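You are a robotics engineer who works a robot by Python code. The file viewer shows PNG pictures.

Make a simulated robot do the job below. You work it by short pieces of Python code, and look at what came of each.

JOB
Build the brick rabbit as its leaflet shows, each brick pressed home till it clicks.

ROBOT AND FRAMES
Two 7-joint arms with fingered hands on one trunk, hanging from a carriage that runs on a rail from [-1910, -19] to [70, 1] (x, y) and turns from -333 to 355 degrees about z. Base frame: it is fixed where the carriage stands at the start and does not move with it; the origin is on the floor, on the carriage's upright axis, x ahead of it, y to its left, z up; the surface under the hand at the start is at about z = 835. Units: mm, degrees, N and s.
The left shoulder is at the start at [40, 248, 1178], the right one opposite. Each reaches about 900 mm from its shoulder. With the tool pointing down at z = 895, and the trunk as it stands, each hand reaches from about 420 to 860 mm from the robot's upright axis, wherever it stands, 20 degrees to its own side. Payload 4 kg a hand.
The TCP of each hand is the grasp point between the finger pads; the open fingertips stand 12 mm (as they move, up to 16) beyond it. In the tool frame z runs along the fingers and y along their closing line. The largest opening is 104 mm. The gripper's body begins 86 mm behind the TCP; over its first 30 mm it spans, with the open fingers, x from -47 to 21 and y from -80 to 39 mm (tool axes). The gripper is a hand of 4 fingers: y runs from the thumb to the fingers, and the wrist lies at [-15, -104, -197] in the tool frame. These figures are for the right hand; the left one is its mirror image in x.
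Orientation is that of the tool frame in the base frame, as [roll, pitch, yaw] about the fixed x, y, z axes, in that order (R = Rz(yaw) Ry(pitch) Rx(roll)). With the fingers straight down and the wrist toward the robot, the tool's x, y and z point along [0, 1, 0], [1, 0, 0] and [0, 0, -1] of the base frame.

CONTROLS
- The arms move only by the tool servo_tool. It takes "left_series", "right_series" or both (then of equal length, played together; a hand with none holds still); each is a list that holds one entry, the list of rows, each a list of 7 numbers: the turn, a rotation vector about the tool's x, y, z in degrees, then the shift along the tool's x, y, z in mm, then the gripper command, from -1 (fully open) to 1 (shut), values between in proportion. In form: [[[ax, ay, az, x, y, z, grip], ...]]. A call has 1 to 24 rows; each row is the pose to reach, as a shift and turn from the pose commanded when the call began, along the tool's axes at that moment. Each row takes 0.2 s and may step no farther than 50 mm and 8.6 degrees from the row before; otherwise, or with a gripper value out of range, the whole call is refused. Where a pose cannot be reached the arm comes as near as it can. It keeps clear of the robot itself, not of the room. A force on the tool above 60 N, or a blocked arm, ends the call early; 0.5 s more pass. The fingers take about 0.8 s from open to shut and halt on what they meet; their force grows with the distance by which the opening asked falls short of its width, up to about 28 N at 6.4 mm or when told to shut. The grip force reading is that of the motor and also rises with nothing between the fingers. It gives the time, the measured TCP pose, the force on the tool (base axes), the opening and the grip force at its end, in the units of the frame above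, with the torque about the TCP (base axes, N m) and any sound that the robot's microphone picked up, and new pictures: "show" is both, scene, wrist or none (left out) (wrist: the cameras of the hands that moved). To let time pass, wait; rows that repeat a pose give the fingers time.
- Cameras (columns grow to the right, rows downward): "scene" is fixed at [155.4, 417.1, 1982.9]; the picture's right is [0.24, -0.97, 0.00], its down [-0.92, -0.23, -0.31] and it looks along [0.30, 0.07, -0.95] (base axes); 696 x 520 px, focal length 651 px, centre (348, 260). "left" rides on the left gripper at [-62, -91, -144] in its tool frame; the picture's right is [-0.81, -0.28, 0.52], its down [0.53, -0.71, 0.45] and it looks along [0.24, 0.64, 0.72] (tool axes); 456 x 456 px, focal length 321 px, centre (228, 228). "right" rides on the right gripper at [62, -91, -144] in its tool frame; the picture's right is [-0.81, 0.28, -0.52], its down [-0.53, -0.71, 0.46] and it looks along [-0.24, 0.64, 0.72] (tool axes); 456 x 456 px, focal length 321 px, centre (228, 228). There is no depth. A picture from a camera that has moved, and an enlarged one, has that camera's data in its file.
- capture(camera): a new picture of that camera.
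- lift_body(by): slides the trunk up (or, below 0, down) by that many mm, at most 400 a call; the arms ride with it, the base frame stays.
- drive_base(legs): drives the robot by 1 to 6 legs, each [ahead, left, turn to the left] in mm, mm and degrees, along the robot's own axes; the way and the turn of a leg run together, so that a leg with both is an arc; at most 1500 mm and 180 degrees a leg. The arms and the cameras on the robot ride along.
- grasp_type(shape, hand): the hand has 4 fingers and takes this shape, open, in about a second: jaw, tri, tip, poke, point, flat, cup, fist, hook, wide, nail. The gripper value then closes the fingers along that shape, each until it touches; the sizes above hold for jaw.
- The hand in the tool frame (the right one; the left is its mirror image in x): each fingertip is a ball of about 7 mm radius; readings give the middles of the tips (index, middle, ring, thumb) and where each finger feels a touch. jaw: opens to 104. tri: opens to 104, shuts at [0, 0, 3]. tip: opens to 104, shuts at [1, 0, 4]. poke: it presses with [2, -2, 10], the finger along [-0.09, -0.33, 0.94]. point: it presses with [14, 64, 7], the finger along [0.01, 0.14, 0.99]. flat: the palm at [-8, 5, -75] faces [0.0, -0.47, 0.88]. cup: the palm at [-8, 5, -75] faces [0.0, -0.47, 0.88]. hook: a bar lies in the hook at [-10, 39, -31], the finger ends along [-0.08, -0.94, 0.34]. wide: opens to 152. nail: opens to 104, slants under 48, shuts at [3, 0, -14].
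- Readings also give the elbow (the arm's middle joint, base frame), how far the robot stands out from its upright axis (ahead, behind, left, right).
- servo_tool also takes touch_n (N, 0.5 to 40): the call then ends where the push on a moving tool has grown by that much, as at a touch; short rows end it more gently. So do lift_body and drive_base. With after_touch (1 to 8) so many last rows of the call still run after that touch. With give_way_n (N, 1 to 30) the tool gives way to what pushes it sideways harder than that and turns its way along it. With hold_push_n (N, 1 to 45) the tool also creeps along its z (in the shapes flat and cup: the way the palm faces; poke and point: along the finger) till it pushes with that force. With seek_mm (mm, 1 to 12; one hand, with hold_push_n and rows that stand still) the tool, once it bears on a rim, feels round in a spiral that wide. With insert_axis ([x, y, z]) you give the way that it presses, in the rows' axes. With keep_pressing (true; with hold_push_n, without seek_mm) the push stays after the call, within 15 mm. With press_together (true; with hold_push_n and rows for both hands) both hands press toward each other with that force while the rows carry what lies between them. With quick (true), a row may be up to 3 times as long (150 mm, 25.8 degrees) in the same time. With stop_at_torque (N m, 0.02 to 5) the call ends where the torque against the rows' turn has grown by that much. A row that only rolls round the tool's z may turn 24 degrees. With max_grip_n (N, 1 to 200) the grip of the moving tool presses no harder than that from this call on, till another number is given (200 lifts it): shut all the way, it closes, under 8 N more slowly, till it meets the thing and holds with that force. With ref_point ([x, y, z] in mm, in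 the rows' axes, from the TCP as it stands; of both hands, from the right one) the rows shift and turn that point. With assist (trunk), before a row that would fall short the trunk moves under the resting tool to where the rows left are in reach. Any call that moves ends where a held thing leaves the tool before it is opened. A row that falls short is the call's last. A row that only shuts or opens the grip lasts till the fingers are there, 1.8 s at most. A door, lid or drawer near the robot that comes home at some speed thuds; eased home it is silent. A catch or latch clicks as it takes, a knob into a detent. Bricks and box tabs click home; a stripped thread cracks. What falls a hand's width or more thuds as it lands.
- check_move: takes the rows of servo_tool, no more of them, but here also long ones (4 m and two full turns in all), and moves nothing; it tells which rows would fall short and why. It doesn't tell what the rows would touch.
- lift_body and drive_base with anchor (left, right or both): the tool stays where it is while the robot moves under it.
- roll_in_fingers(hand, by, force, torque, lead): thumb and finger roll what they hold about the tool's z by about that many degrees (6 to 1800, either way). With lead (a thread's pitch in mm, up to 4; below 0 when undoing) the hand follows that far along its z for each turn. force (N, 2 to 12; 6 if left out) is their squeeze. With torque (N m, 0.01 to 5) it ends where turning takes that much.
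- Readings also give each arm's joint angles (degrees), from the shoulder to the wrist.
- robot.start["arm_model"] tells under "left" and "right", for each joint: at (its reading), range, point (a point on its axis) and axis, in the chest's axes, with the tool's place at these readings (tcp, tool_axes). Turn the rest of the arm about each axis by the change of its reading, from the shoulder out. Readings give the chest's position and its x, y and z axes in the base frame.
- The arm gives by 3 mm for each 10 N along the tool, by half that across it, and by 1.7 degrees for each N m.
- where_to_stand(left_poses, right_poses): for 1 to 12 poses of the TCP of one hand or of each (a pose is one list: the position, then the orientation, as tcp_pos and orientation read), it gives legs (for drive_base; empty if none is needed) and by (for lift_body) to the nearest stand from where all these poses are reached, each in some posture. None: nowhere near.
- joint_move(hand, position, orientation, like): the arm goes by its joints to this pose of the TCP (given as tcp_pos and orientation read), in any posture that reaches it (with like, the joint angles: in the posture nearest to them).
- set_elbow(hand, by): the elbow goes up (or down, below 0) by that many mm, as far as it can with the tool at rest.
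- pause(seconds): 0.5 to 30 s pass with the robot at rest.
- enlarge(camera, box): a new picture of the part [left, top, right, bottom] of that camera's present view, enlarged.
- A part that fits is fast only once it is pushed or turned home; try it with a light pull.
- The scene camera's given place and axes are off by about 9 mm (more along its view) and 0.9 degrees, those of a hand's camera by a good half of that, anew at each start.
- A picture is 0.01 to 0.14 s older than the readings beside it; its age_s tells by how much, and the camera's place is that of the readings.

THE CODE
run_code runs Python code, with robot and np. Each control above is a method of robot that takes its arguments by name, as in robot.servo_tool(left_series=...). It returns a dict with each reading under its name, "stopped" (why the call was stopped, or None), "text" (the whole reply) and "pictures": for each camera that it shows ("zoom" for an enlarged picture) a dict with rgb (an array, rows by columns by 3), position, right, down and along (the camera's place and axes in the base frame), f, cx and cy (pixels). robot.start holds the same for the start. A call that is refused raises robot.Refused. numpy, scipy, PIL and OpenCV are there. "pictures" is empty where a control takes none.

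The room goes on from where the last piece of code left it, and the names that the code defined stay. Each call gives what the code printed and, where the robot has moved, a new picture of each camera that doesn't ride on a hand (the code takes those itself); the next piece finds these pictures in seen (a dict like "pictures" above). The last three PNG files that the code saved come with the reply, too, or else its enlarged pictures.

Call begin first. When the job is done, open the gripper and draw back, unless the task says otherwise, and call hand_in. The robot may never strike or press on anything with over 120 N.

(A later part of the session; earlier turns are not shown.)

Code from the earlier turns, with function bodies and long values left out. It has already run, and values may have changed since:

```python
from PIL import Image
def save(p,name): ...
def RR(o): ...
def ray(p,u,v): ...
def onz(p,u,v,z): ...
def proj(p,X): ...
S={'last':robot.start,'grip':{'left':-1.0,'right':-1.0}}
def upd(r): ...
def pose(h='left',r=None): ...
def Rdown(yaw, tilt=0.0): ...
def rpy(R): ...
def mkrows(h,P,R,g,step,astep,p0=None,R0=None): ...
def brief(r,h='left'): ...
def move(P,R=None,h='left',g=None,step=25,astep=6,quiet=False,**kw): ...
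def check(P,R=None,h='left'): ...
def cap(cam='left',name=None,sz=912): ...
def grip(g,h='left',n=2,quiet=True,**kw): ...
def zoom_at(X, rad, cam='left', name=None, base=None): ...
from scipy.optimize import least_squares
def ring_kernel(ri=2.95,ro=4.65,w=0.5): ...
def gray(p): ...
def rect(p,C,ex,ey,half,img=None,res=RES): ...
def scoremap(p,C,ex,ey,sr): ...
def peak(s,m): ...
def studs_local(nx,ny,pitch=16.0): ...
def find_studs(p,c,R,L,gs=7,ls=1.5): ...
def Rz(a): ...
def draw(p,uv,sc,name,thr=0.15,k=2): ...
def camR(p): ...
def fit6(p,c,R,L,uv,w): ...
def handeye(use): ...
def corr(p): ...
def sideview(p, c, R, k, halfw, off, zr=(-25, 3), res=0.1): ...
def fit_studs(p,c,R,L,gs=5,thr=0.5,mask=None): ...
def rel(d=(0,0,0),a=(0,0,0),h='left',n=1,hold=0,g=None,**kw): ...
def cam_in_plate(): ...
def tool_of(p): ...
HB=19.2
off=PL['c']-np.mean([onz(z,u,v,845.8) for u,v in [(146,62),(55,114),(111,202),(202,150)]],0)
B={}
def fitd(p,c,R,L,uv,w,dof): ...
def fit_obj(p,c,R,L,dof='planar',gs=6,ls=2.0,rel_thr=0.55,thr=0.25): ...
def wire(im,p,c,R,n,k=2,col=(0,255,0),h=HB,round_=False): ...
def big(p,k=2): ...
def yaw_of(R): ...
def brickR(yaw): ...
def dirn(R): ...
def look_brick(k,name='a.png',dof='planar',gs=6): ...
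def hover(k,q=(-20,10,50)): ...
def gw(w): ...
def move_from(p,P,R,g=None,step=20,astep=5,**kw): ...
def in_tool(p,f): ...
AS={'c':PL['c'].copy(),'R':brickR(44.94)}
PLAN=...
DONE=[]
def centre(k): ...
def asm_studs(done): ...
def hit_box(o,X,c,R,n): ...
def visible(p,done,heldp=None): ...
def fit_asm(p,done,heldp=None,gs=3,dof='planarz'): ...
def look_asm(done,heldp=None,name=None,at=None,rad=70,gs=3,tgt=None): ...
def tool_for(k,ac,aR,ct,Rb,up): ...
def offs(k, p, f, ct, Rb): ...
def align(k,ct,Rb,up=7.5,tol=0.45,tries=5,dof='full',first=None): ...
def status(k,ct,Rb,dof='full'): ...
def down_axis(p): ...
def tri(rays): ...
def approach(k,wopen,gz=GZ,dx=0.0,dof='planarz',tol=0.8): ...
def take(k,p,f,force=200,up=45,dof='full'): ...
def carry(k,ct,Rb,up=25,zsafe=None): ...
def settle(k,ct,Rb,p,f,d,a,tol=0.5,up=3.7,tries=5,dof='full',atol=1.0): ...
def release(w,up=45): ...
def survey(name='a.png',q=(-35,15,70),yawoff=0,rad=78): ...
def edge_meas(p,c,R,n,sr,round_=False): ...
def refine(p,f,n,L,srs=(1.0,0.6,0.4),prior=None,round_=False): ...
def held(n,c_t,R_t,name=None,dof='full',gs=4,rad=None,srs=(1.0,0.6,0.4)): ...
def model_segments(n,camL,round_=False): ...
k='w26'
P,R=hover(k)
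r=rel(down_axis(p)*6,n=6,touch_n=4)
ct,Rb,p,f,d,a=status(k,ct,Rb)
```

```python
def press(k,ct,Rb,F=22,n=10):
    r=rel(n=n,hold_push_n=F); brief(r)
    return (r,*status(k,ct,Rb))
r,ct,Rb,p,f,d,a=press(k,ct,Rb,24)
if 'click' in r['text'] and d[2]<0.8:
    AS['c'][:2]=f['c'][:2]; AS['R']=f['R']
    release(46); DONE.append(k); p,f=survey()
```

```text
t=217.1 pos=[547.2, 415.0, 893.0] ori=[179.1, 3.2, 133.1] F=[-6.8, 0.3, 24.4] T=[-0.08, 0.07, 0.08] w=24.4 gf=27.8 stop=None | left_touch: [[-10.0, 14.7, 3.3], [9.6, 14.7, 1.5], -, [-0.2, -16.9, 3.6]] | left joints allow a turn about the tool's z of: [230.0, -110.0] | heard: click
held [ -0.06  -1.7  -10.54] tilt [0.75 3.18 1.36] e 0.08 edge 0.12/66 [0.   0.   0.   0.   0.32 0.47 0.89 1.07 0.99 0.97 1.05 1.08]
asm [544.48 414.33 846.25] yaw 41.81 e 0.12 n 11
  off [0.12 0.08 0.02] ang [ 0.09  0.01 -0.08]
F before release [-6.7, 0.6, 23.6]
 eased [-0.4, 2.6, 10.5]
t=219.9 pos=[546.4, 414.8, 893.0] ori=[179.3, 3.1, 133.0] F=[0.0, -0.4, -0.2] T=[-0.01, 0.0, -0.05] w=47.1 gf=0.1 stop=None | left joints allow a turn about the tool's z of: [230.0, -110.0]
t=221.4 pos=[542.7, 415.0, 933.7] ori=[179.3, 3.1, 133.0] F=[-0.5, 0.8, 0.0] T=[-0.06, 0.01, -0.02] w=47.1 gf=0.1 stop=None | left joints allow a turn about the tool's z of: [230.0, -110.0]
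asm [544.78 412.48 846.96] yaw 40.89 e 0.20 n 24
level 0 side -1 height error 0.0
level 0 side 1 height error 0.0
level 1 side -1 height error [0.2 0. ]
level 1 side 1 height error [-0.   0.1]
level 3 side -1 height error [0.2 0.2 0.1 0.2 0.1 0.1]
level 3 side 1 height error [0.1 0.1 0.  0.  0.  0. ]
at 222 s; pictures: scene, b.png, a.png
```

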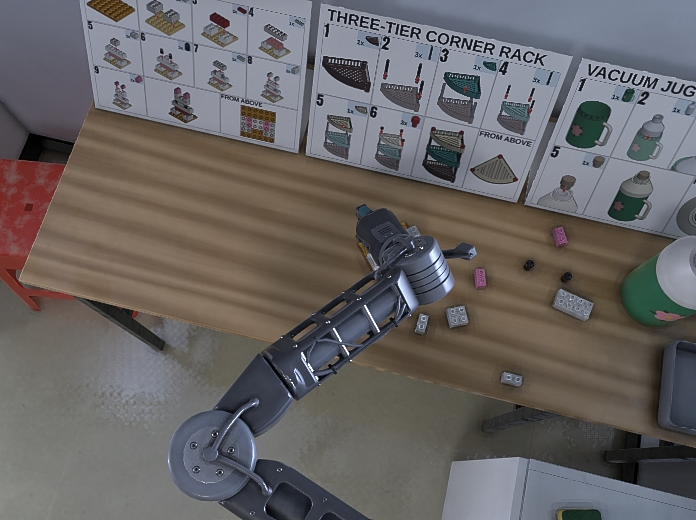

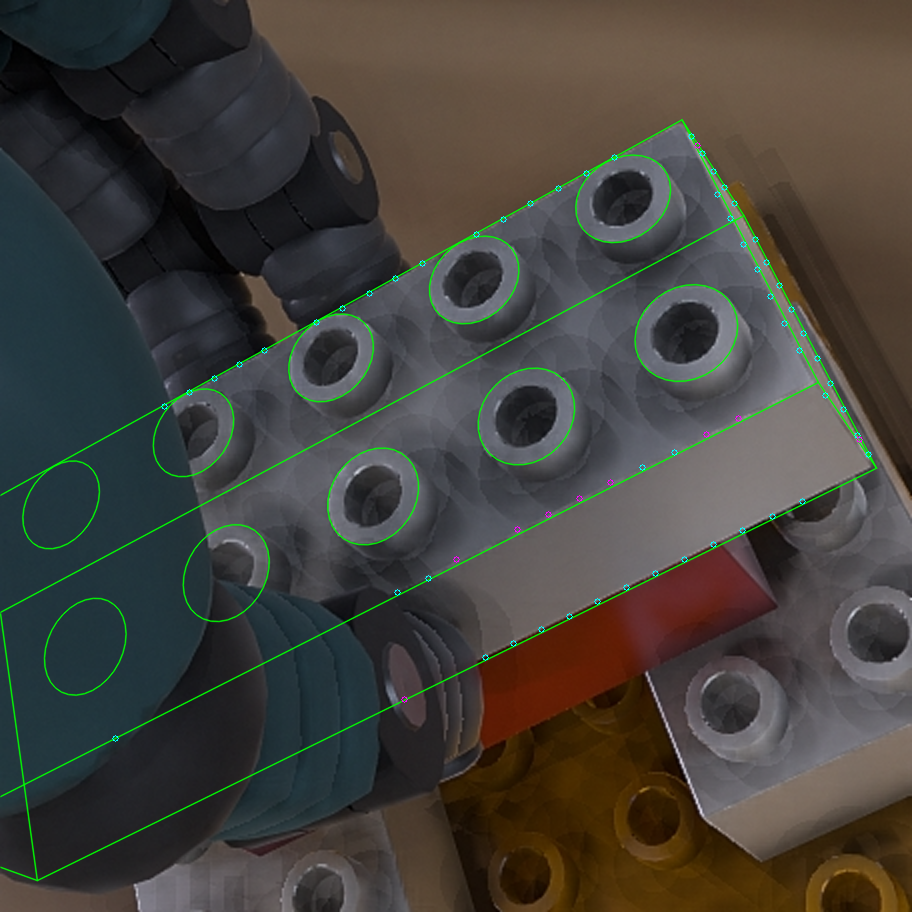

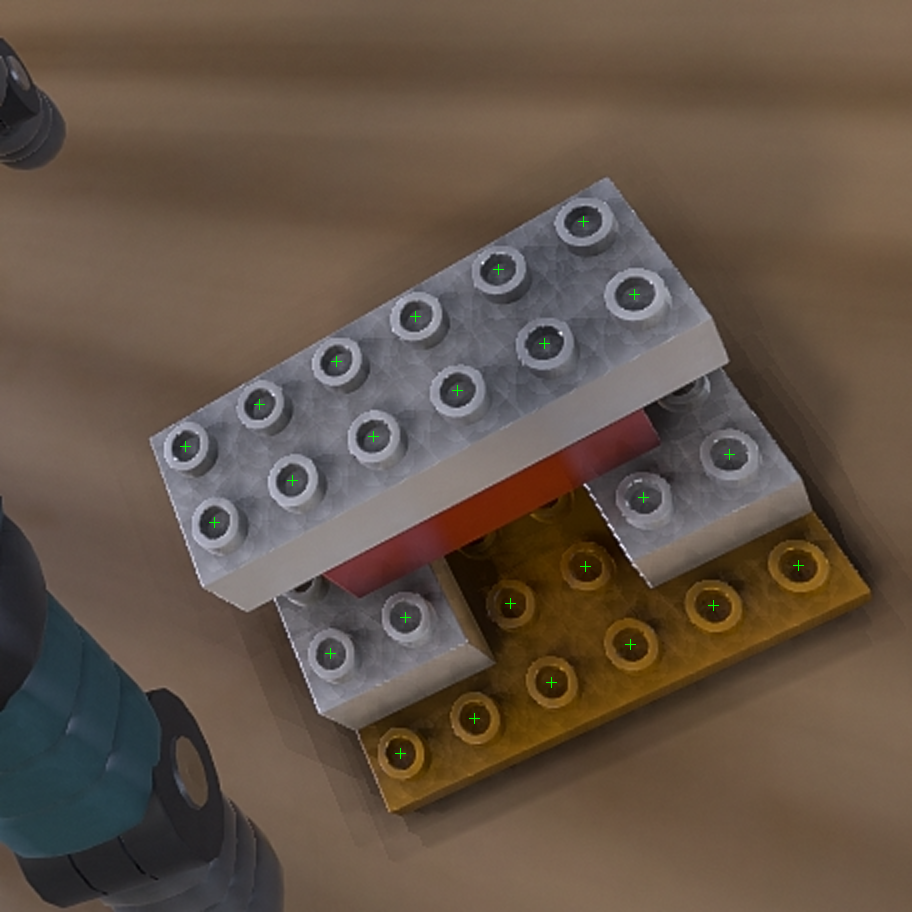

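```python
def go_over(k):
    P,R=hover(k); P0,R0=pose(); zs=max(P0[2],845.8+HB*max(PLAN[d][4] for d in DONE)+45)
    t=check([*P[:2],zs],R); assert t.startswith('every row'),t
    r=move([*P[:2],zs],R)
k='w22'; go_over(k)
p,f=approach(k,50,gz=8)
```

```text
t=224.2 pos=[439.3, 291.6, 961.0] ori=[-179.8, 0.1, 112.1] F=[-0.2, 0.2, -0.5] T=[0.01, 0.0, -0.01] w=101.9 gf=0.1 stop=None | left joints allow a turn about the tool's z of: [250.0, -90.0]
t=225.2 pos=[439.5, 291.1, 908.5] ori=[-179.7, 0.1, 111.5] F=[0.7, -0.5, -0.4] T=[-0.01, 0.02, 0.01] w=69.2 gf=0.1 stop=None | left joints allow a turn about the tool's z of: [250.0, -90.0]
w22 [454.4  274.48 859.74] yaw 25.56 e 0.04 4 [0.99 1.02 1.03 1.01]
t=226.5 pos=[455.4, 274.5, 874.1] ori=[179.9, 0.1, 115.5] F=[0.9, 0.4, 0.3] T=[-0.04, 0.01, -0.02] w=49.9 gf=0.0 stop=None | left joints allow a turn about the tool's z of: [250.0, -80.0]
w22 [454.83 276.49 858.37] yaw 25.50 e 0.06 4 [0.97 0.96 0.93 1.02]
[ 0.31 -0.79 15.67]
t=228.2 pos=[457.9, 274.2, 851.5] ori=[179.7, -0.3, 115.8] F=[0.0, 0.7, -0.5] T=[-0.04, -0.01, -0.05] w=49.9 gf=0.0 stop=None | left joints allow a turn about the tool's z of: [250.0, -80.0]
w22 [455.62 275.42 858.55] yaw 25.54 e 0.30 4 [0.59 0.57 0.87 0.99]
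[ 1.04 -1.48 -6.83]
w22 [453.27 273.66 859.22] yaw 25.59 e 0.10 4 [0.86 0.83 0.86 1.06]
[-1.29 -1.   -8.7 ]
w22 [452.91 275.26 858.71] yaw 25.64 e 0.00 2 [0.55 0.52 0.85 1.02]
[ 0.6  -1.11 -8.28]
[202.4, 532.2, 1181.7] [101.2, 65.0, -124.4, 131.0, 38.4, -74.7, 105.5]
at 229 s; pictures: scene, a.png, b.png
```

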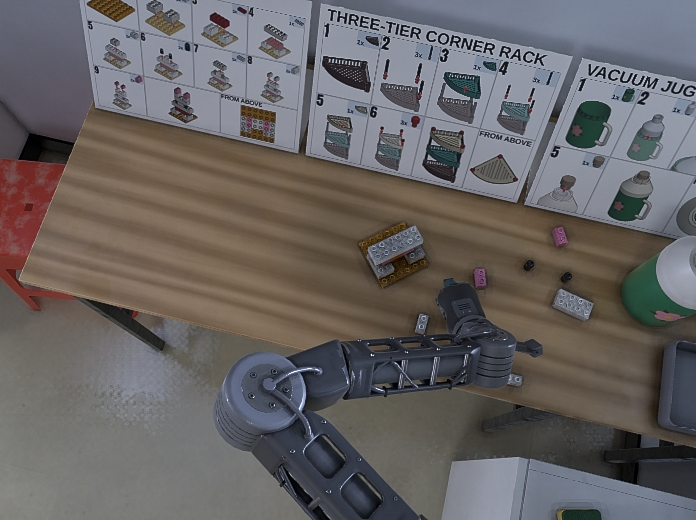

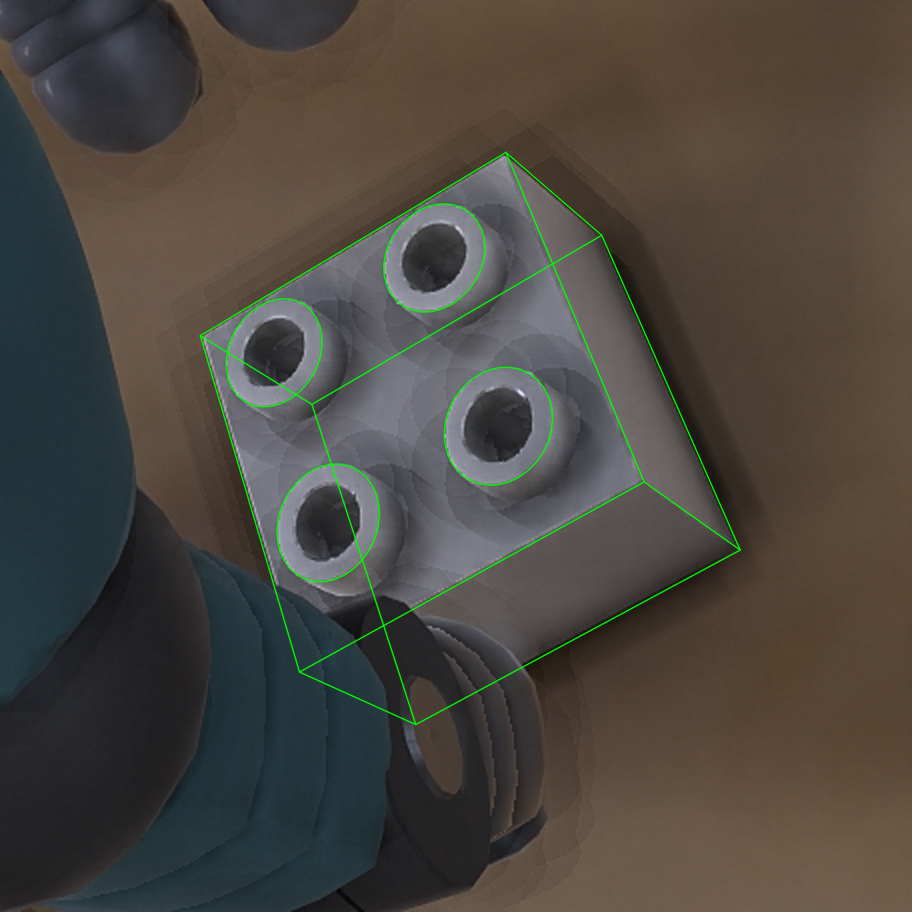

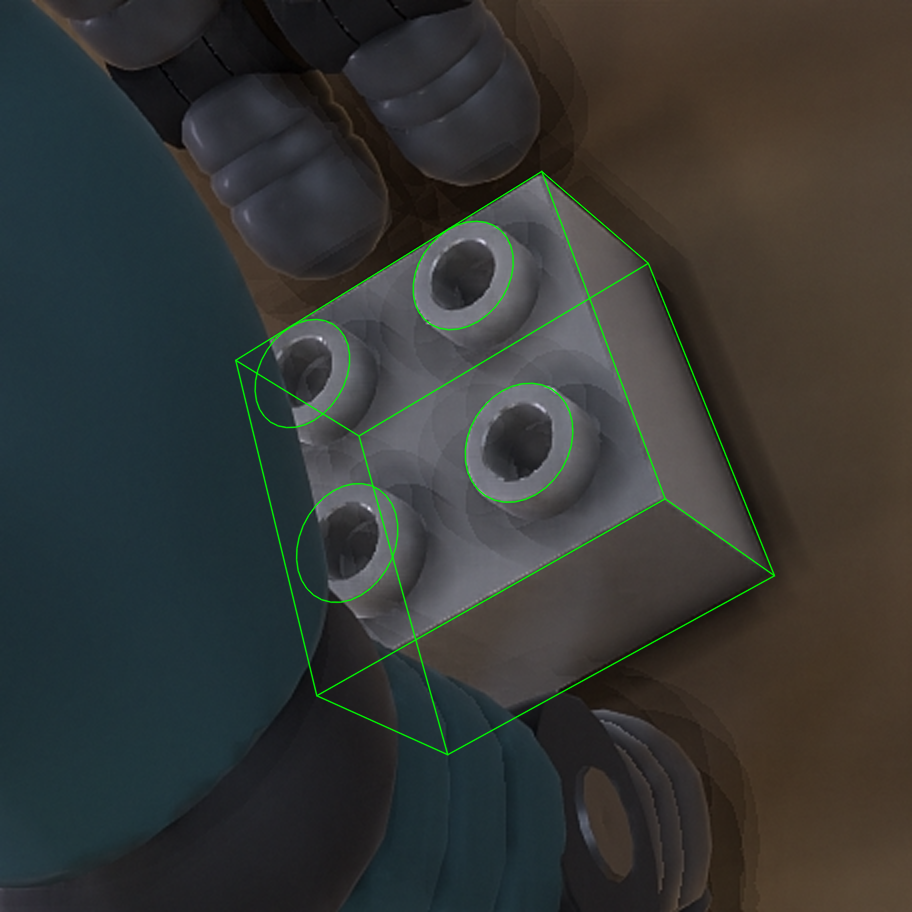

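```python
ct,Rb=take(k,p,f,dof='planar')
carry(k,ct,Rb)
ct,Rb,p,f,d,a=status(k,ct,Rb,dof='planar')
```

```text
t=231.4 pos=[457.2, 275.2, 850.2] ori=[179.9, 0.2, 115.9] F=[0.0, -0.4, 0.1] T=[0.01, 0.02, 0.0] w=22.6 gf=28.4 stop=None | left_touch: [[-7.9, 15.3, 3.8], [8.7, 15.5, 3.2], -, [-0.5, -17.1, 3.0]] | left joints allow a turn about the tool's z of: [250.0, -80.0]
t=232.8 pos=[456.9, 273.3, 894.2] ori=[179.9, 0.2, 115.9] F=[0.2, -1.6, -0.4] T=[0.01, -0.02, -0.02] w=22.1 gf=28.0 stop=None | left_touch: [[-7.6, 15.2, 4.1], [9.5, 15.9, 3.0], -, [0.7, -17.0, 3.6]] | left joints allow a turn about the tool's z of: [250.0, -80.0]
held [ 0.48 -1.25 -8.7 ] tilt [1.44 2.25 0.77] e 0.87 edge 0.16/44 [0.33 0.55 0.96 1.04]
t=235.9 pos=[546.1, 411.6, 945.3] ori=[178.1, 2.1, 131.2] F=[0.2, -0.7, 1.0] T=[0.03, -0.01, -0.01] w=22.1 gf=27.8 stop=None | left_touch: [[-8.1, 14.5, 4.1], [9.2, 15.4, 2.8], -, [0.7, -17.3, 2.7]] | left joints allow a turn about the tool's z of: [230.0, -110.0]
t=236.6 pos=[546.8, 412.3, 937.9] ori=[178.8, 2.2, 131.7] F=[0.3, -0.4, -0.3] T=[0.02, 0.01, -0.02] w=22.1 gf=27.8 stop=None | left_touch: [[-8.2, 14.4, 4.7], [9.4, 14.5, 2.3], -, [-0.7, -16.7, 2.7]] | left joints allow a turn about the tool's z of: [230.0, -110.0]
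[160.9, 550.1, 1193.9] [109.6, 72.5, -117.9, 112.7, 52.9, -74.0, 90.4]
held [ 0.39 -1.27 -8.73] tilt [1.35 2.37 0.67] e 0.05 edge 0.24/43 [0.27 0.67 0.87 1.16]
asm [543.28 413.88 846.11] yaw 41.13 e 0.16 n 15
  off [ 0.71 -0.26 23.61] ang [-0.07  0.23 -0.07]
at 237 s; pictures: scene, b.png, a.png
```

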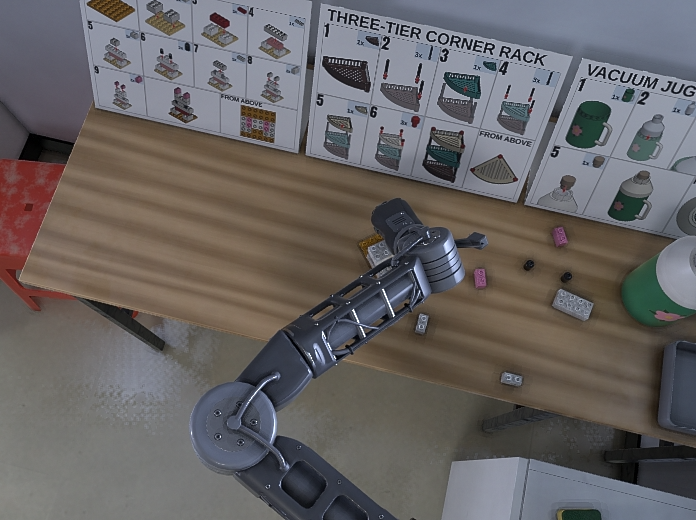

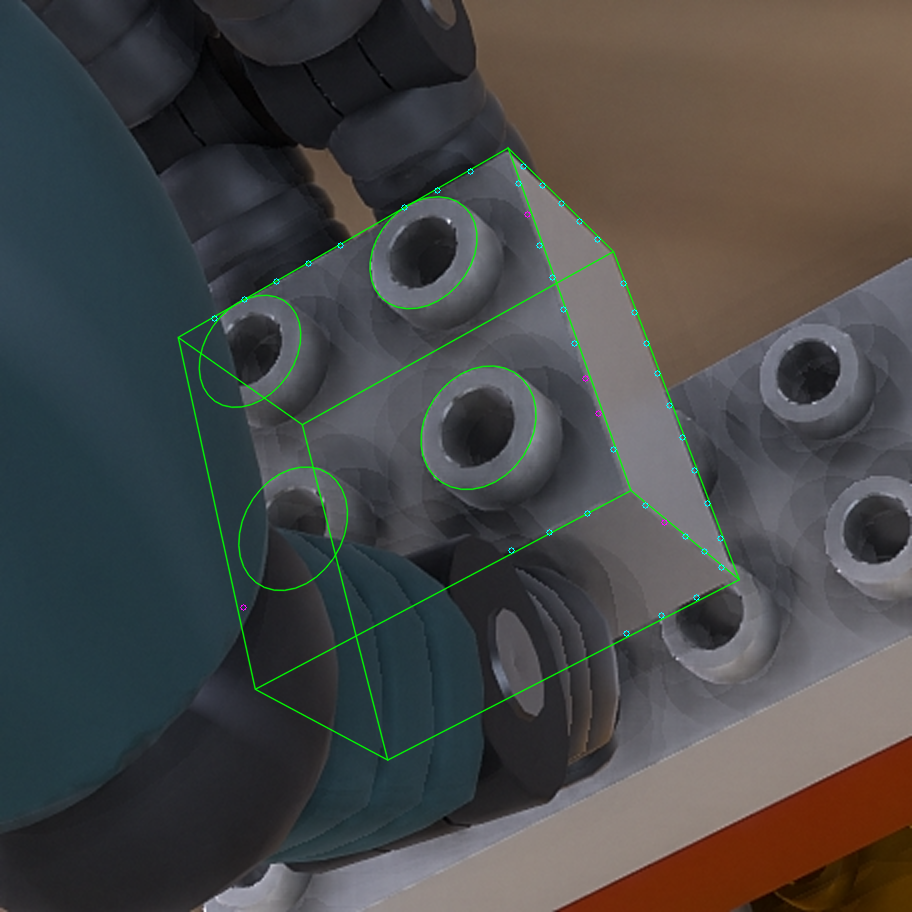

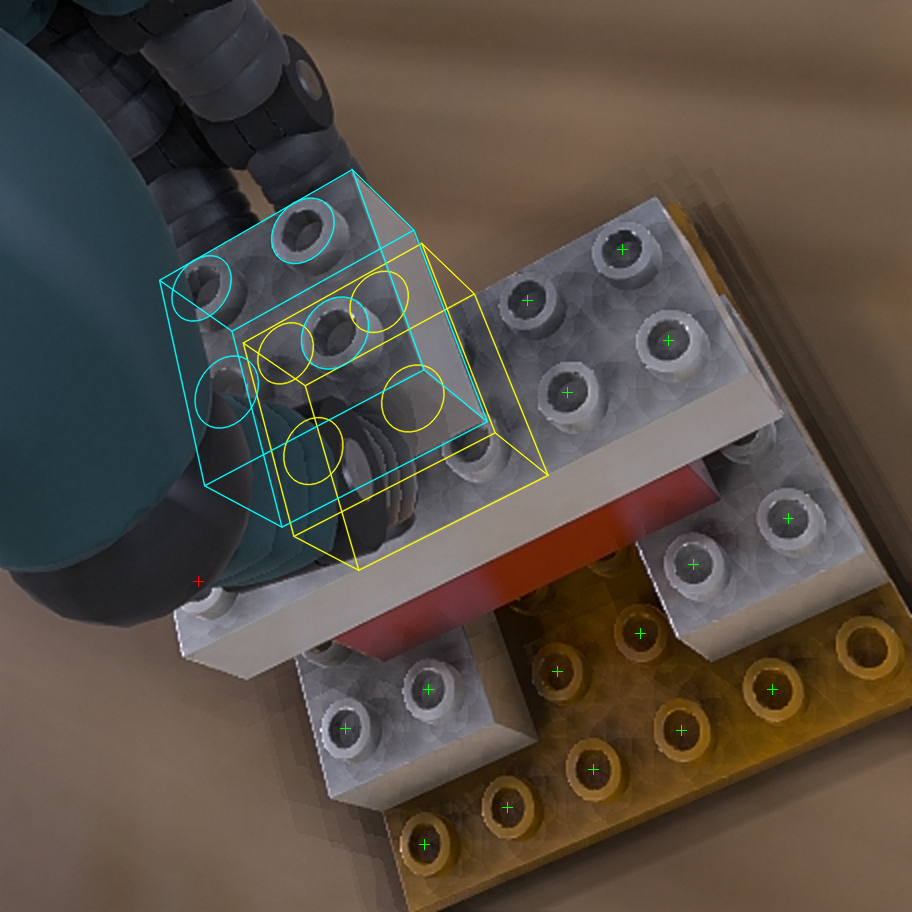

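```python
AS['c'][:2]=f['c'][:2]; AS['R']=f['R']
ct,Rb,p,f=align(k,ct,Rb,up=6.5,tol=0.7,tries=3,dof='planar')
r=rel(down_axis(p)*6,n=6,touch_n=3); brief(r)
ct,Rb,p,f,d,a=status(k,ct,Rb,'planar')
ct,Rb,p,f,d,a,ok=settle(k,ct,Rb,p,f,d,a,dof='planar',up=3.4)
if ok: r,ct,Rb,p,f,d,a=(lambda r:(r,*status(k,ct,Rb,'planar')))(rel(n=10,hold_push_n=18)); brief(r)
```

```text
held [ 0.38 -1.29 -8.76] tilt [1.37 2.38 0.67] e 0.00 edge 0.25/44 [0.27 0.67 0.88 1.16]
asm [543.27 413.89 846.06] yaw 41.14 e 0.13 n 14
  off [ 0.73 -0.29 23.69] ang [-0.09  0.25 -0.07]
held [ 0.33 -1.56 -8.74] tilt [1.25 1.94 3.13] e 0.14 edge 0.20/42 [0.28 0.73 0.88 1.12]
asm [542.43 412.61 846.97] yaw 41.23 e 0.23 n 15
  off [-0.47 -1.32  7.07] ang [-0.02 -0.18 -2.51]
held [ 0.32 -1.6  -8.77] tilt [1.24 1.98 3.11] e 0.07 edge 0.27/43 [0.26 0.72 0.88 1.12]
asm [542.96 413.81 845.67] yaw 41.33 e 0.17 n 15
  off [ 1.4  -0.81  7.37] ang [ 0.17 -0.26 -0.02]
held [ 0.24 -1.6  -8.73] tilt [1.2  1.95 2.87] e 0.07 edge 0.23/43 [0.28 0.7  0.89 1.14]
asm [544.51 412.82 846.44] yaw 41.23 e 0.19 n 14
  off [-0.16  1.01  6.73] ang [ 0.02 -0.22  0.2 ]
t=240.5 pos=[547.2, 414.8, 918.8] ori=[178.8, 2.2, 134.2] F=[0.0, 0.2, 1.2] T=[-0.01, -0.02, 0.0] w=21.9 gf=28.4 stop=stopped in row 6 (left hand): the force on the tool changed by as much as was asked; the commanded pose now lies on the row's line, as far along as the tool got | left_touch: [[-10.0, 13.8, 3.1], [9.0, 15.3, 2.8], -, [-0.5, -17.4, 3.7]] | left joints allow a turn about the tool's z of: [230.0, -100.0] | stopped in row 6 (left hand): the force on the tool changed by as much as was asked; the commanded pose now lies on the row's line, as far along as the tool got
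held [-0.   -1.65 -8.8 ] tilt [1.2  2.16 2.38] e 0.03 edge 0.23/43 [0.27 0.74 0.89 1.15]
asm [544.17 412.66 846.44] yaw 41.24 e 0.19 n 14
  off [-0.17  1.23  4.17] ang [0.09 0.01 0.71]
   F [0.5, 0.6, 1.0] None 
held [-0.63 -2.23 -8.83] tilt [ 0.5   1.84 -0.87] e 0.44 edge 0.23/41 [0.3  0.62 0.85 1.13]
asm [543.33 410.8  845.91] yaw 44.42 e 0.20 n 15
  off [ 0.02 -0.12  3.5 ] ang [ 0.34 -0.08  0.12]
held [  0.13  -3.11 -10.95] tilt [ 1.36  2.54 -0.35] e 0.17 edge 0.24/42 [0.24 0.51 0.88 1.07]
asm [543.73 412.67 845.87] yaw 44.03 e 0.32 n 14
  off [ 0.22 -0.54  0.44] ang [-0.14  0.27  0.03]
t=243.2 pos=[547.1, 414.4, 912.5] ori=[178.9, 2.4, 133.5] F=[-3.8, 0.3, 17.7] T=[-0.07, 0.1, 0.05] w=22.8 gf=28.0 stop=None | left_touch: [[-8.3, 14.6, 3.9], [9.3, 14.1, 2.7], -, [0.7, -18.7, 2.9]] | left joints allow a turn about the tool's z of: [230.0, -100.0] | heard: click
at 243 s; pictures: scene, b.png, a.png
```

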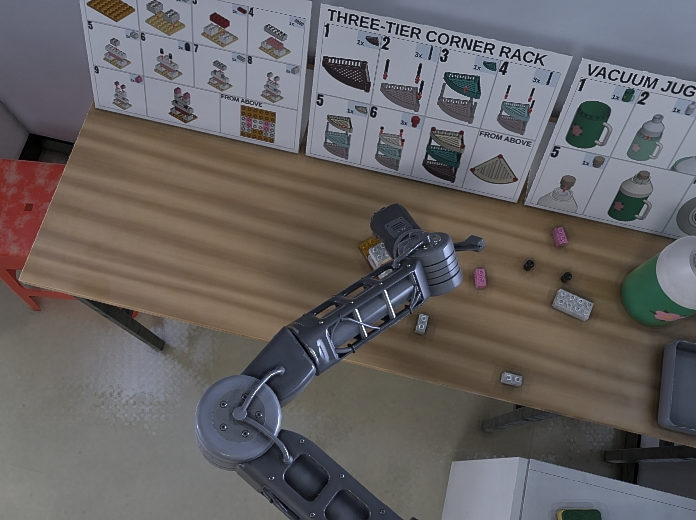

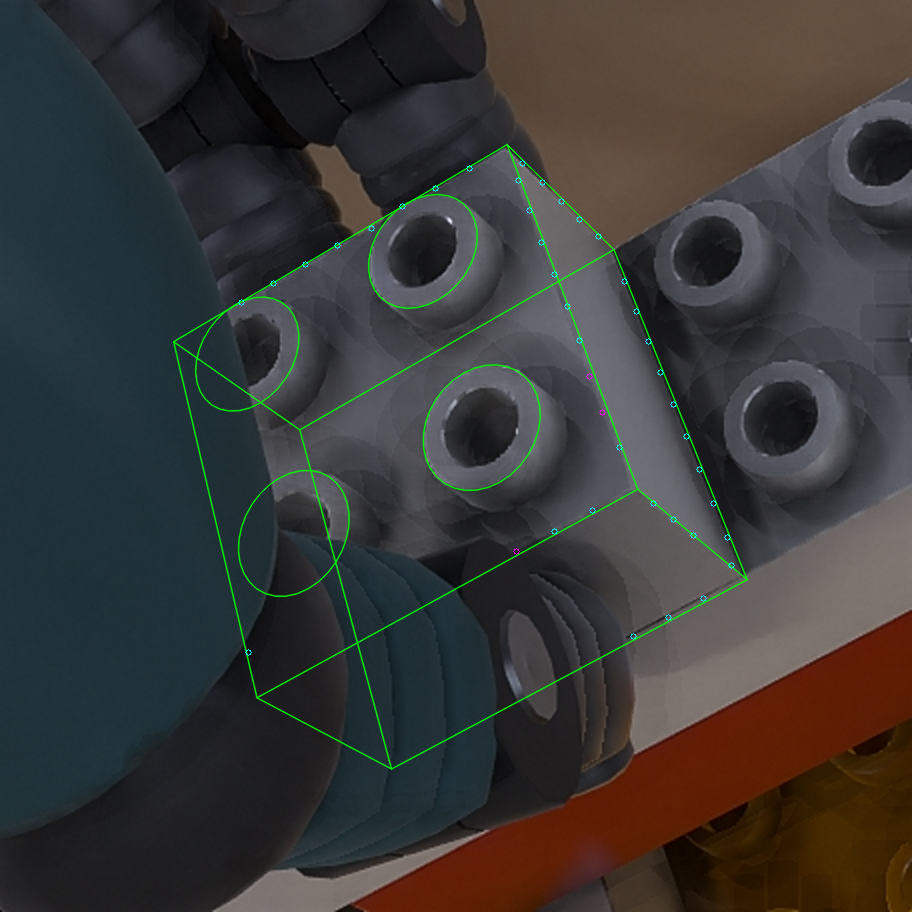

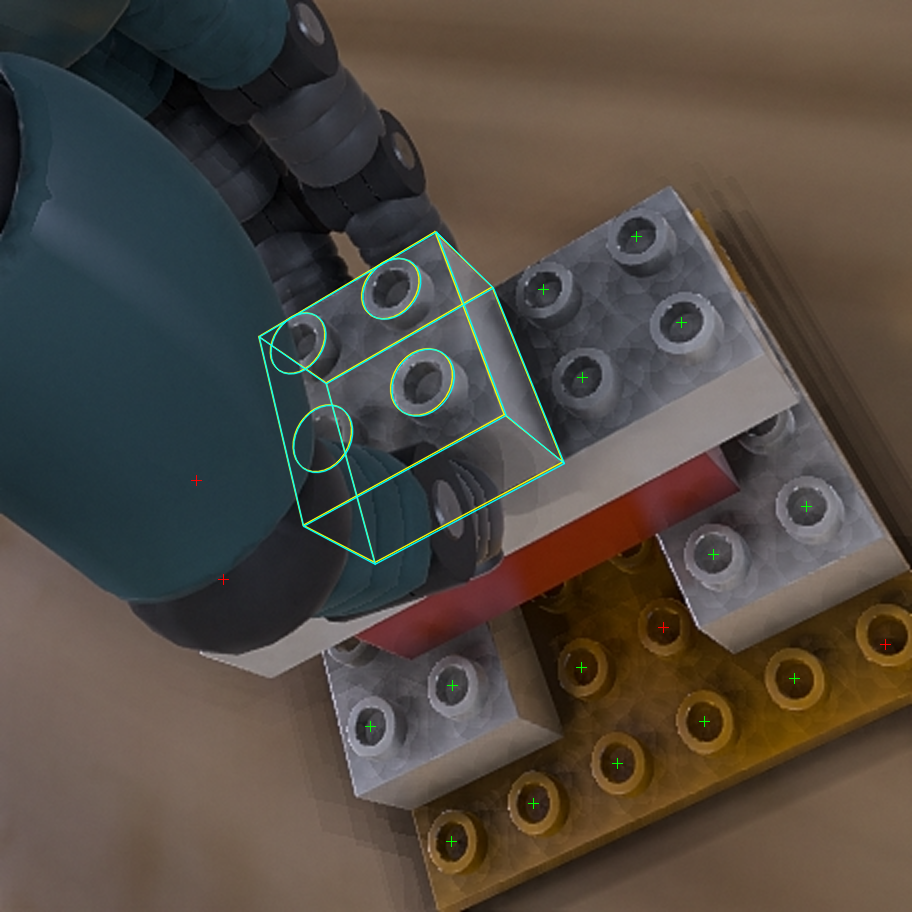

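```python
AS['c'][:2]=f['c'][:2]; AS['R']=f['R']
release(46); DONE.append(k); p,f=survey('c.png')
r=upd(robot.grasp_type(shape='tip',hand='left')); S['grip']['left']=-1
k='bl1'; B[k]['yaw']=20; B[k]['c']=B[k]['c']+[2,-3,0]
go_over(k)
P,R=hover(k,(-15,8,40)); r=move(P,R,g=gw(44))
p=corr(zoom_at(B[k]['c']-[0,0,10],22,name='a.png'))
cap('left','b.png');
```

```text
F before release [-3.7, 0.1, 17.7]
 eased [-0.3, 0.8, 6.7]
t=245.9 pos=[546.3, 413.6, 913.0] ori=[179.1, 2.2, 133.7] F=[0.0, -0.6, 0.1] T=[0.05, -0.02, 0.02] w=47.3 gf=0.0 stop=None | left joints allow a turn about the tool's z of: [230.0, -100.0]
t=247.4 pos=[543.5, 413.9, 954.4] ori=[179.1, 2.2, 133.7] F=[0.2, 0.9, 0.9] T=[0.02, 0.04, 0.0] w=47.3 gf=0.0 stop=None | left joints allow a turn about the tool's z of: [230.0, -100.0]
asm [543.59 410.48 846.87] yaw 43.63 e 0.20 n 24
level 0 side -1 height error -0.0
level 0 side 1 height error 0.0
level 1 side -1 height error [0.1 0. ]
level 1 side 1 height error [-0.1  0. ]
level 3 side -1 height error [0.1 0.2 0.2 0.3]
level 3 side 1 height error [ 0.1  0.1 -0.   0.1]
level 4 side -1 height error [-0.   0.1]
level 4 side 1 height error [-0.  0.]
t=251.9 pos=[566.9, 182.4, 977.1] ori=[-179.8, 0.0, 110.0] F=[0.5, -0.1, 0.6] T=[0.01, -0.01, -0.01] w=103.6 gf=0.0 stop=None | left joints allow a turn about the tool's z of: [230.0, -110.0]
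t=253.2 pos=[570.6, 173.9, 898.1] ori=[-179.8, 0.0, 110.0] F=[0.2, -0.6, 0.2] T=[0.01, 0.0, 0.03] w=44.5 gf=0.0 stop=None | left joints allow a turn about the tool's z of: [230.0, -100.0]
at 253 s; pictures: scene, c.png, a.png, b.png
```

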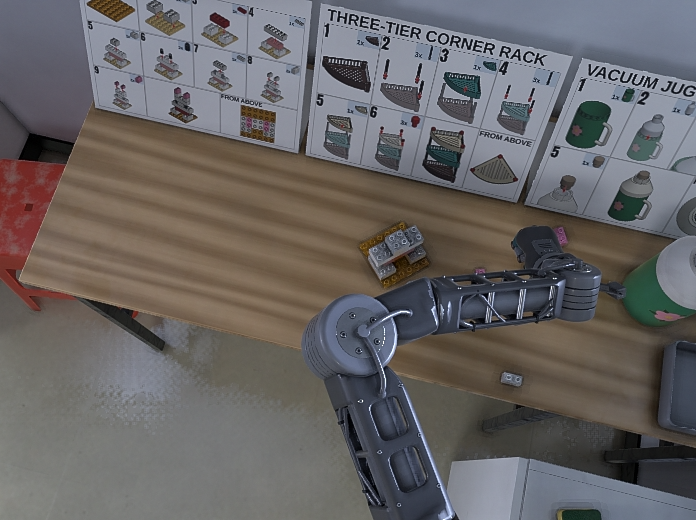

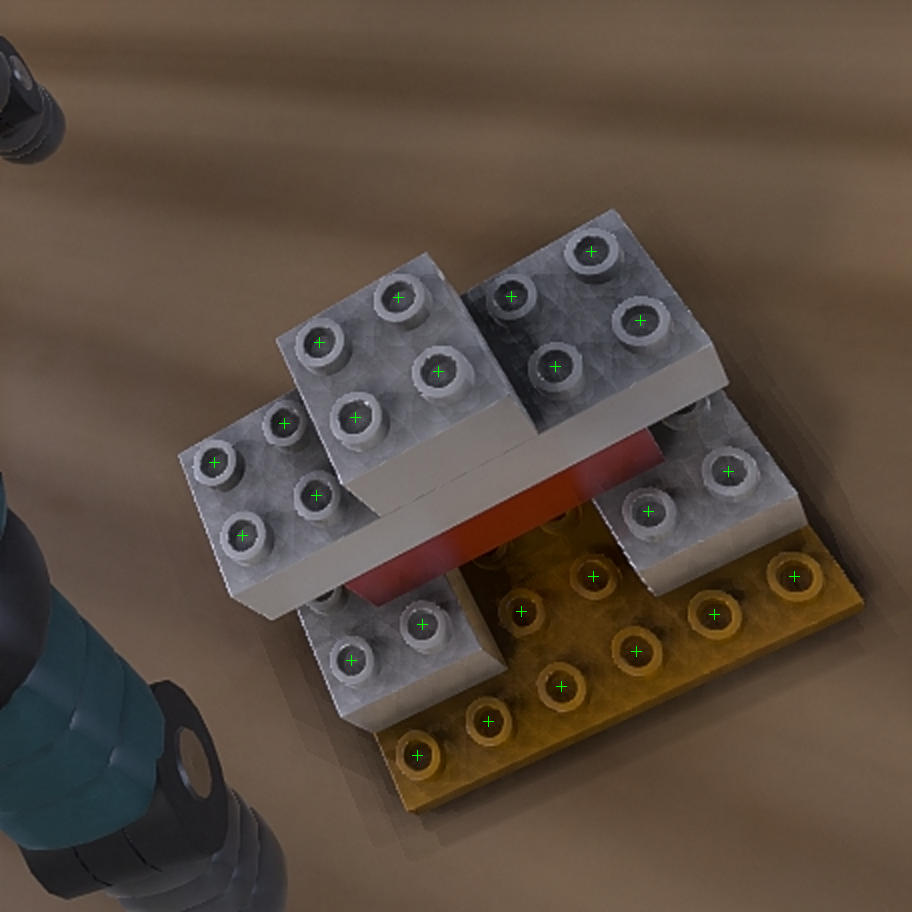

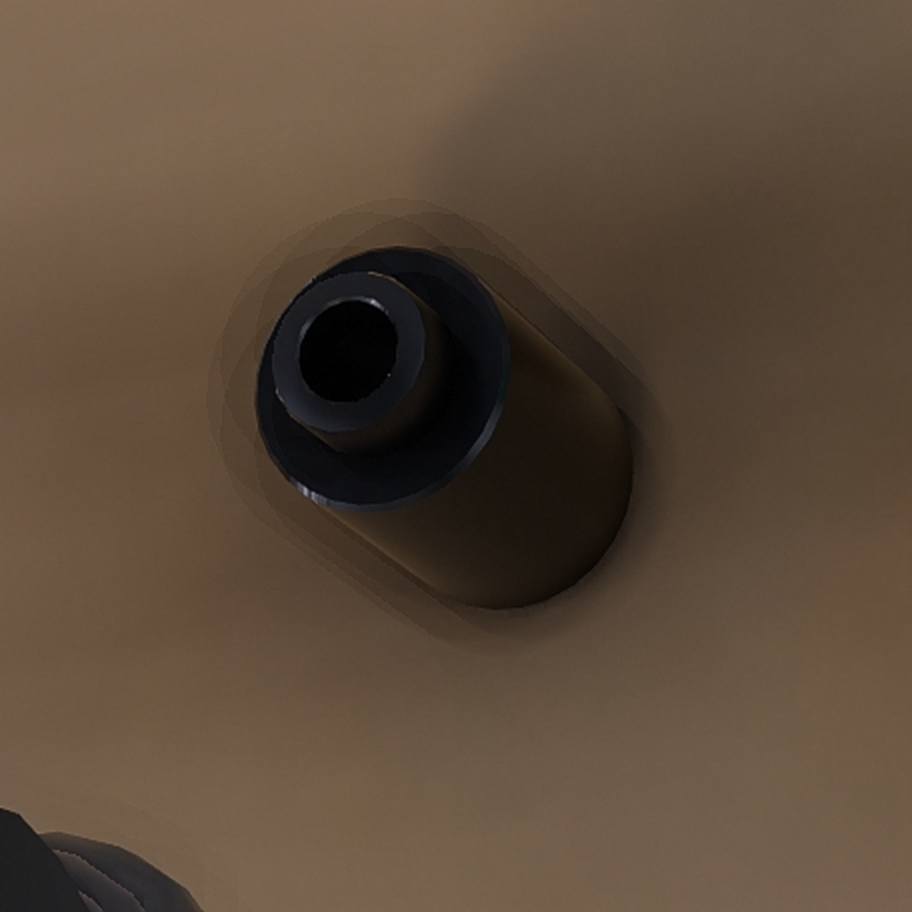

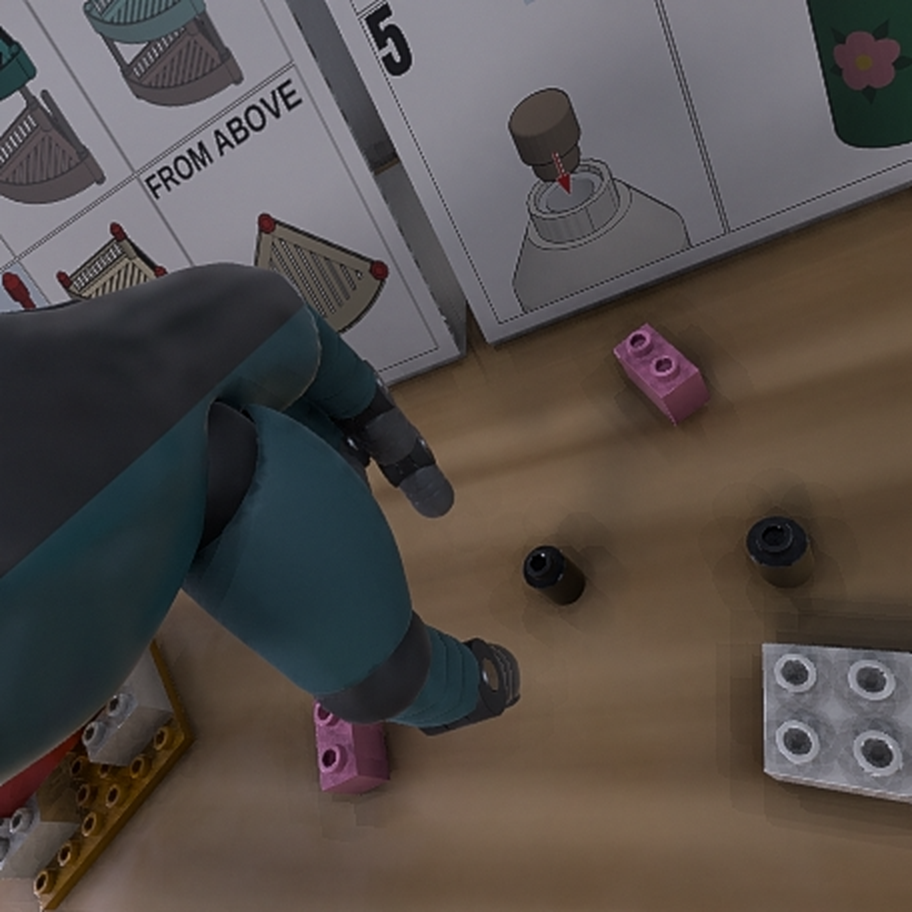

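```python
L1=studs_local(1,1)
f=fit_obj(p,np.r_[B[k]['c'][:2],858.3],brickR(20),L1,'xy',gs=8); print(f['c'],f['sc'])
E=edge_meas(p,f['c'],f['R'],(1,1),1.0,True)
sc=p['f']/((f['c']-p['position'])@p['along']); cen=proj(p,f['c']-[0,0,14])
for X,u,nr,w in E:
    u0=proj(p,f['c']+f['R']@X); print(X,'%.2f'%((u-u0)@nr*np.sign((u0-cen)@nr)/sc),end=' | ')
g=refine(p,f,(1,1),L1,round_=True); print(g['c'],rpy(g['R']),g['ee'])
Image.fromarray(wire(big(p),p,f['c'],f['R'],(1,1),round_=True)).save('a.png')
B[k]['c']=np.r_[f['c'][:2],858.3]
# jug
zj=robot.enlarge(camera='scene',box=[560,210,696,350])['pictures']['zoom']; save(zj,'b.png')
print({q:v for q,v in zj.items() if q!='rgb'})
```

```text
[583.25 165.94 858.3 ] [1.56]
[ -6.08  -4.97 -22.9 ] 0.45 | [ -3.83  -6.85 -22.9 ] -0.07 | [ -1.05  -7.78 -22.9 ] -0.05 | [  1.88  -7.62 -22.9 ] -0.04 | [  4.54  -6.4  -22.9 ] -0.05 | [  6.58  -4.29 -22.9 ] -0.03 | [  7.69  -1.58 -22.9 ] 0.05 | [  7.73   1.36 -22.9 ] -0.04 | [-6.08 -4.97 -4.1 ] -0.44 | [-3.83 -6.85 -4.1 ] -0.45 | [-1.05 -7.78 -4.1 ] -0.44 | [ 1.88 -7.62 -4.1 ] -0.43 | [ 4.54 -6.4  -4.1 ] -0.45 | [ 7.73  1.36 -4.1 ] -0.03 | [ 6.65  4.18 -4.1 ] -0.06 | [ 4.49  6.44 -4.1 ] -0.12 | [-7.81  0.8  -4.1 ] -0.16 | [-7.5 -2.3 -4.1] -0.41 | [ 7.34  2.78 -6.94] -0.18 | [  7.34   2.78 -10.32] -0.63 | [  7.34   2.78 -13.7 ] 0.02 | [  7.34   2.78 -17.08] 0.02 | [  7.34   2.78 -20.46] 0.04 | [-6.9  -3.75 -6.94] -0.59 | [ -6.9   -3.75 -10.32] -0.02 | [ -6.9   -3.75 -13.7 ] -0.03 | [ -6.9   -3.75 -17.08] -0.03 | [ -6.9   -3.75 -20.46] -0.04 | [584.22 166.9  856.1 ] [ -0.53  -0.27 -70.  ] 0.5107720496302316
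{'position': array([ 155.4,  417.1, 1982.9]), 'right': array([ 0.24, -0.97,  0.  ]), 'down': array([-0.92, -0.23, -0.31]), 'along': array([ 0.3 ,  0.07, -0.95]), 'f': 2418.2, 'cx': -596.6, 'cy': 185.7, 'age_s': 0.023}
at 253 s; pictures: a.png, b.png
```

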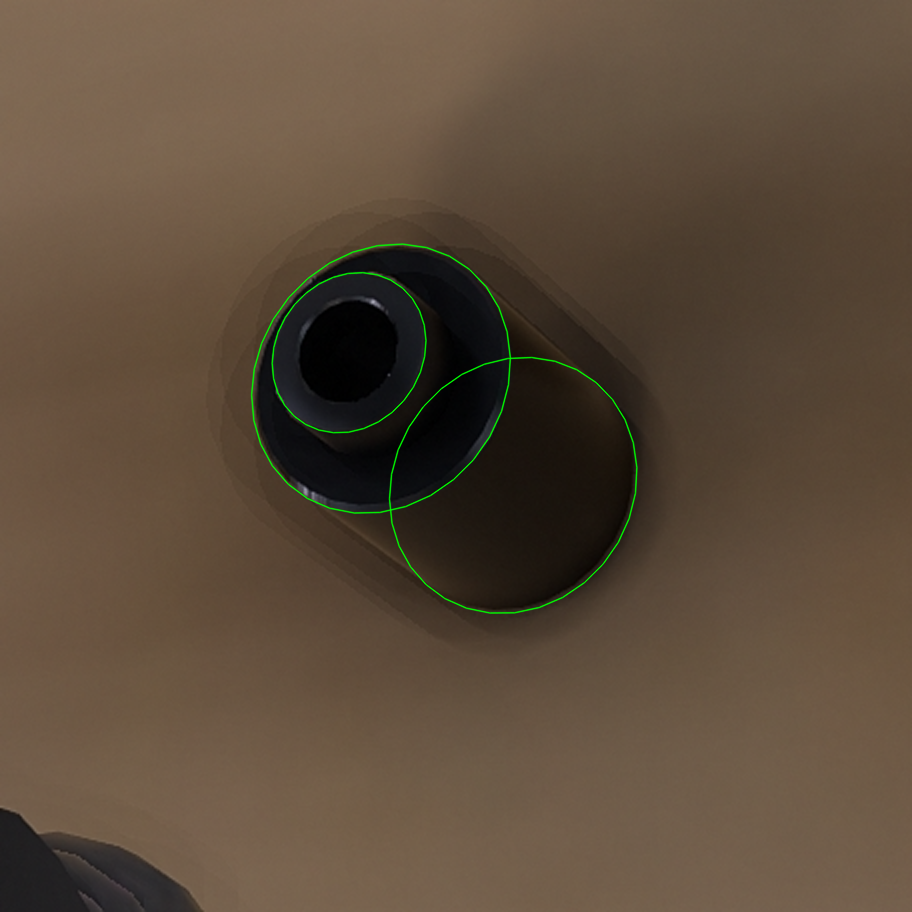

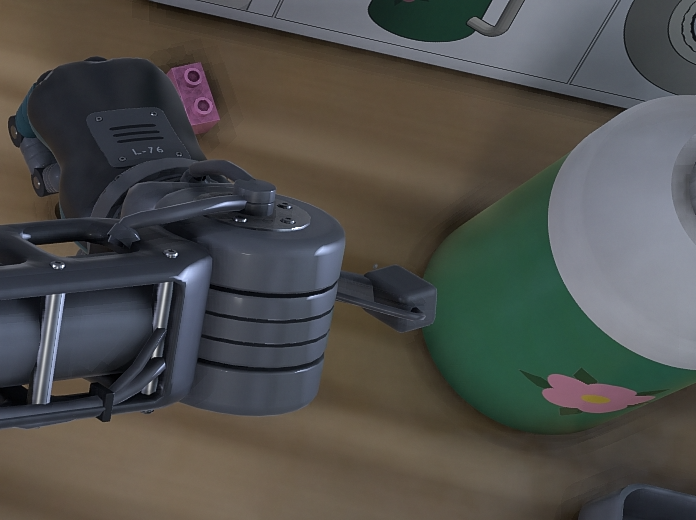

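```python
J=np.array([onz(zj,u,v,837)[:2]+off[:2]+[2,-3] for u,v in [(423,300),(432,262),(428,345),(455,392),(500,424),(555,434)]])
oj=least_squares(lambda x:np.linalg.norm(J-x[:2],axis=1)-x[2],[575,-55,65]); print('jug',oj.x,oj.fun); JUG=oj.x
RAD1=7.8
_ms2=model_segments
def model_segments(n,camL,round_=False):
    out=_ms2(n,camL,round_)
    if round_:
        th=camL[:2]/np.linalg.norm(camL[:2]); o2=[]
        for X,w in out:
            if np.ptp(X[:,2])==0 and X[0,2]>-5:
                if X[3,:2]@th>0: continue
                X=X*[.985,.985,1]
            o2.append((X,w))
        out=o2
    return out
def look_round(k,name='b.png',gs=4):
    p=corr(zoom_at(B[k]['c']-[0,0,10],22))
    f=fit_obj(p,B[k]['c'],brickR(B[k]['yaw']),L1,'xy',gs=gs)
    Image.fromarray(wire(big(p),p,f['c'],f['R'],(1,1),round_=True)).save(name)
    print(k,f['c'],f['sc'],'in tool',in_tool(p,f)[0]); return p,f
def approach_round(k,wopen=34,gz=5.0,tol=0.6,dy=0.7):
    R=Rdown(B[k]['yaw']); o=R@np.array([0,dy,0])
    p,f=look_round(k,gs=8); B[k]['c']=f['c']
    r=move_from(p,f['c']+o+[0,0,14],R,g=gw(wopen),step=12); brief(r)
    p,f=look_round(k,'a.png')
    r=move_from(p,f['c']+o-[0,0,gz],R,step=6,touch_n=3); brief(r)
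    for it in range(5):
        p,f=look_round(k); ct=in_tool(p,f)[0]
        if (abs(ct[0])<tol and abs(ct[1]+dy)<1.0 and abs(ct[2]+gz)<1.0) or it==4 or r['stopped']: break
        r=move_from(p,f['c']+o-[0,0,gz],R,touch_n=3)
    print(S['last']['left_fingertips']); return p,f
p,f=approach_round(k)
```

```text
jug [581.71 -65.07  55.5 ] [-0.65  0.54 -0.31  0.41  0.35 -0.35]
bl1 [583.24 165.95 858.3 ] [1.61] in tool [-13.14  10.24  40.47]
t=254.3 pos=[584.0, 165.9, 871.1] ori=[179.7, 0.0, 110.0] F=[-1.3, 0.4, 0.6] T=[-0.02, 0.0, 0.05] w=33.3 gf=0.1 stop=None | left joints allow a turn about the tool's z of: [60.0, -110.0]
bl1 [583.09 164.97 858.3 ] [1.27] in tool [-0.18  0.34 13.11]
t=255.4 pos=[585.9, 165.8, 854.7] ori=[-179.8, -0.1, 109.9] F=[-0.4, 0.5, 1.1] T=[0.0, 0.02, 0.0] w=33.3 gf=0.1 stop=None | left joints allow a turn about the tool's z of: [60.0, -110.0]
bl1 [582.25 164.46 858.3 ] [1.09] in tool [-1.23 -1.82 -5.09]
bl1 [582.31 164.25 858.3 ] [1.04] in tool [ 0.43  0.11 -5.01]
[[0.0, 23.4, 4.2], [8.9, -4.2, -47.4], [25.5, -6.6, -55.2], [0.1, -25.2, 2.4]]
at 256 s; pictures: scene, a.png, b.png
```

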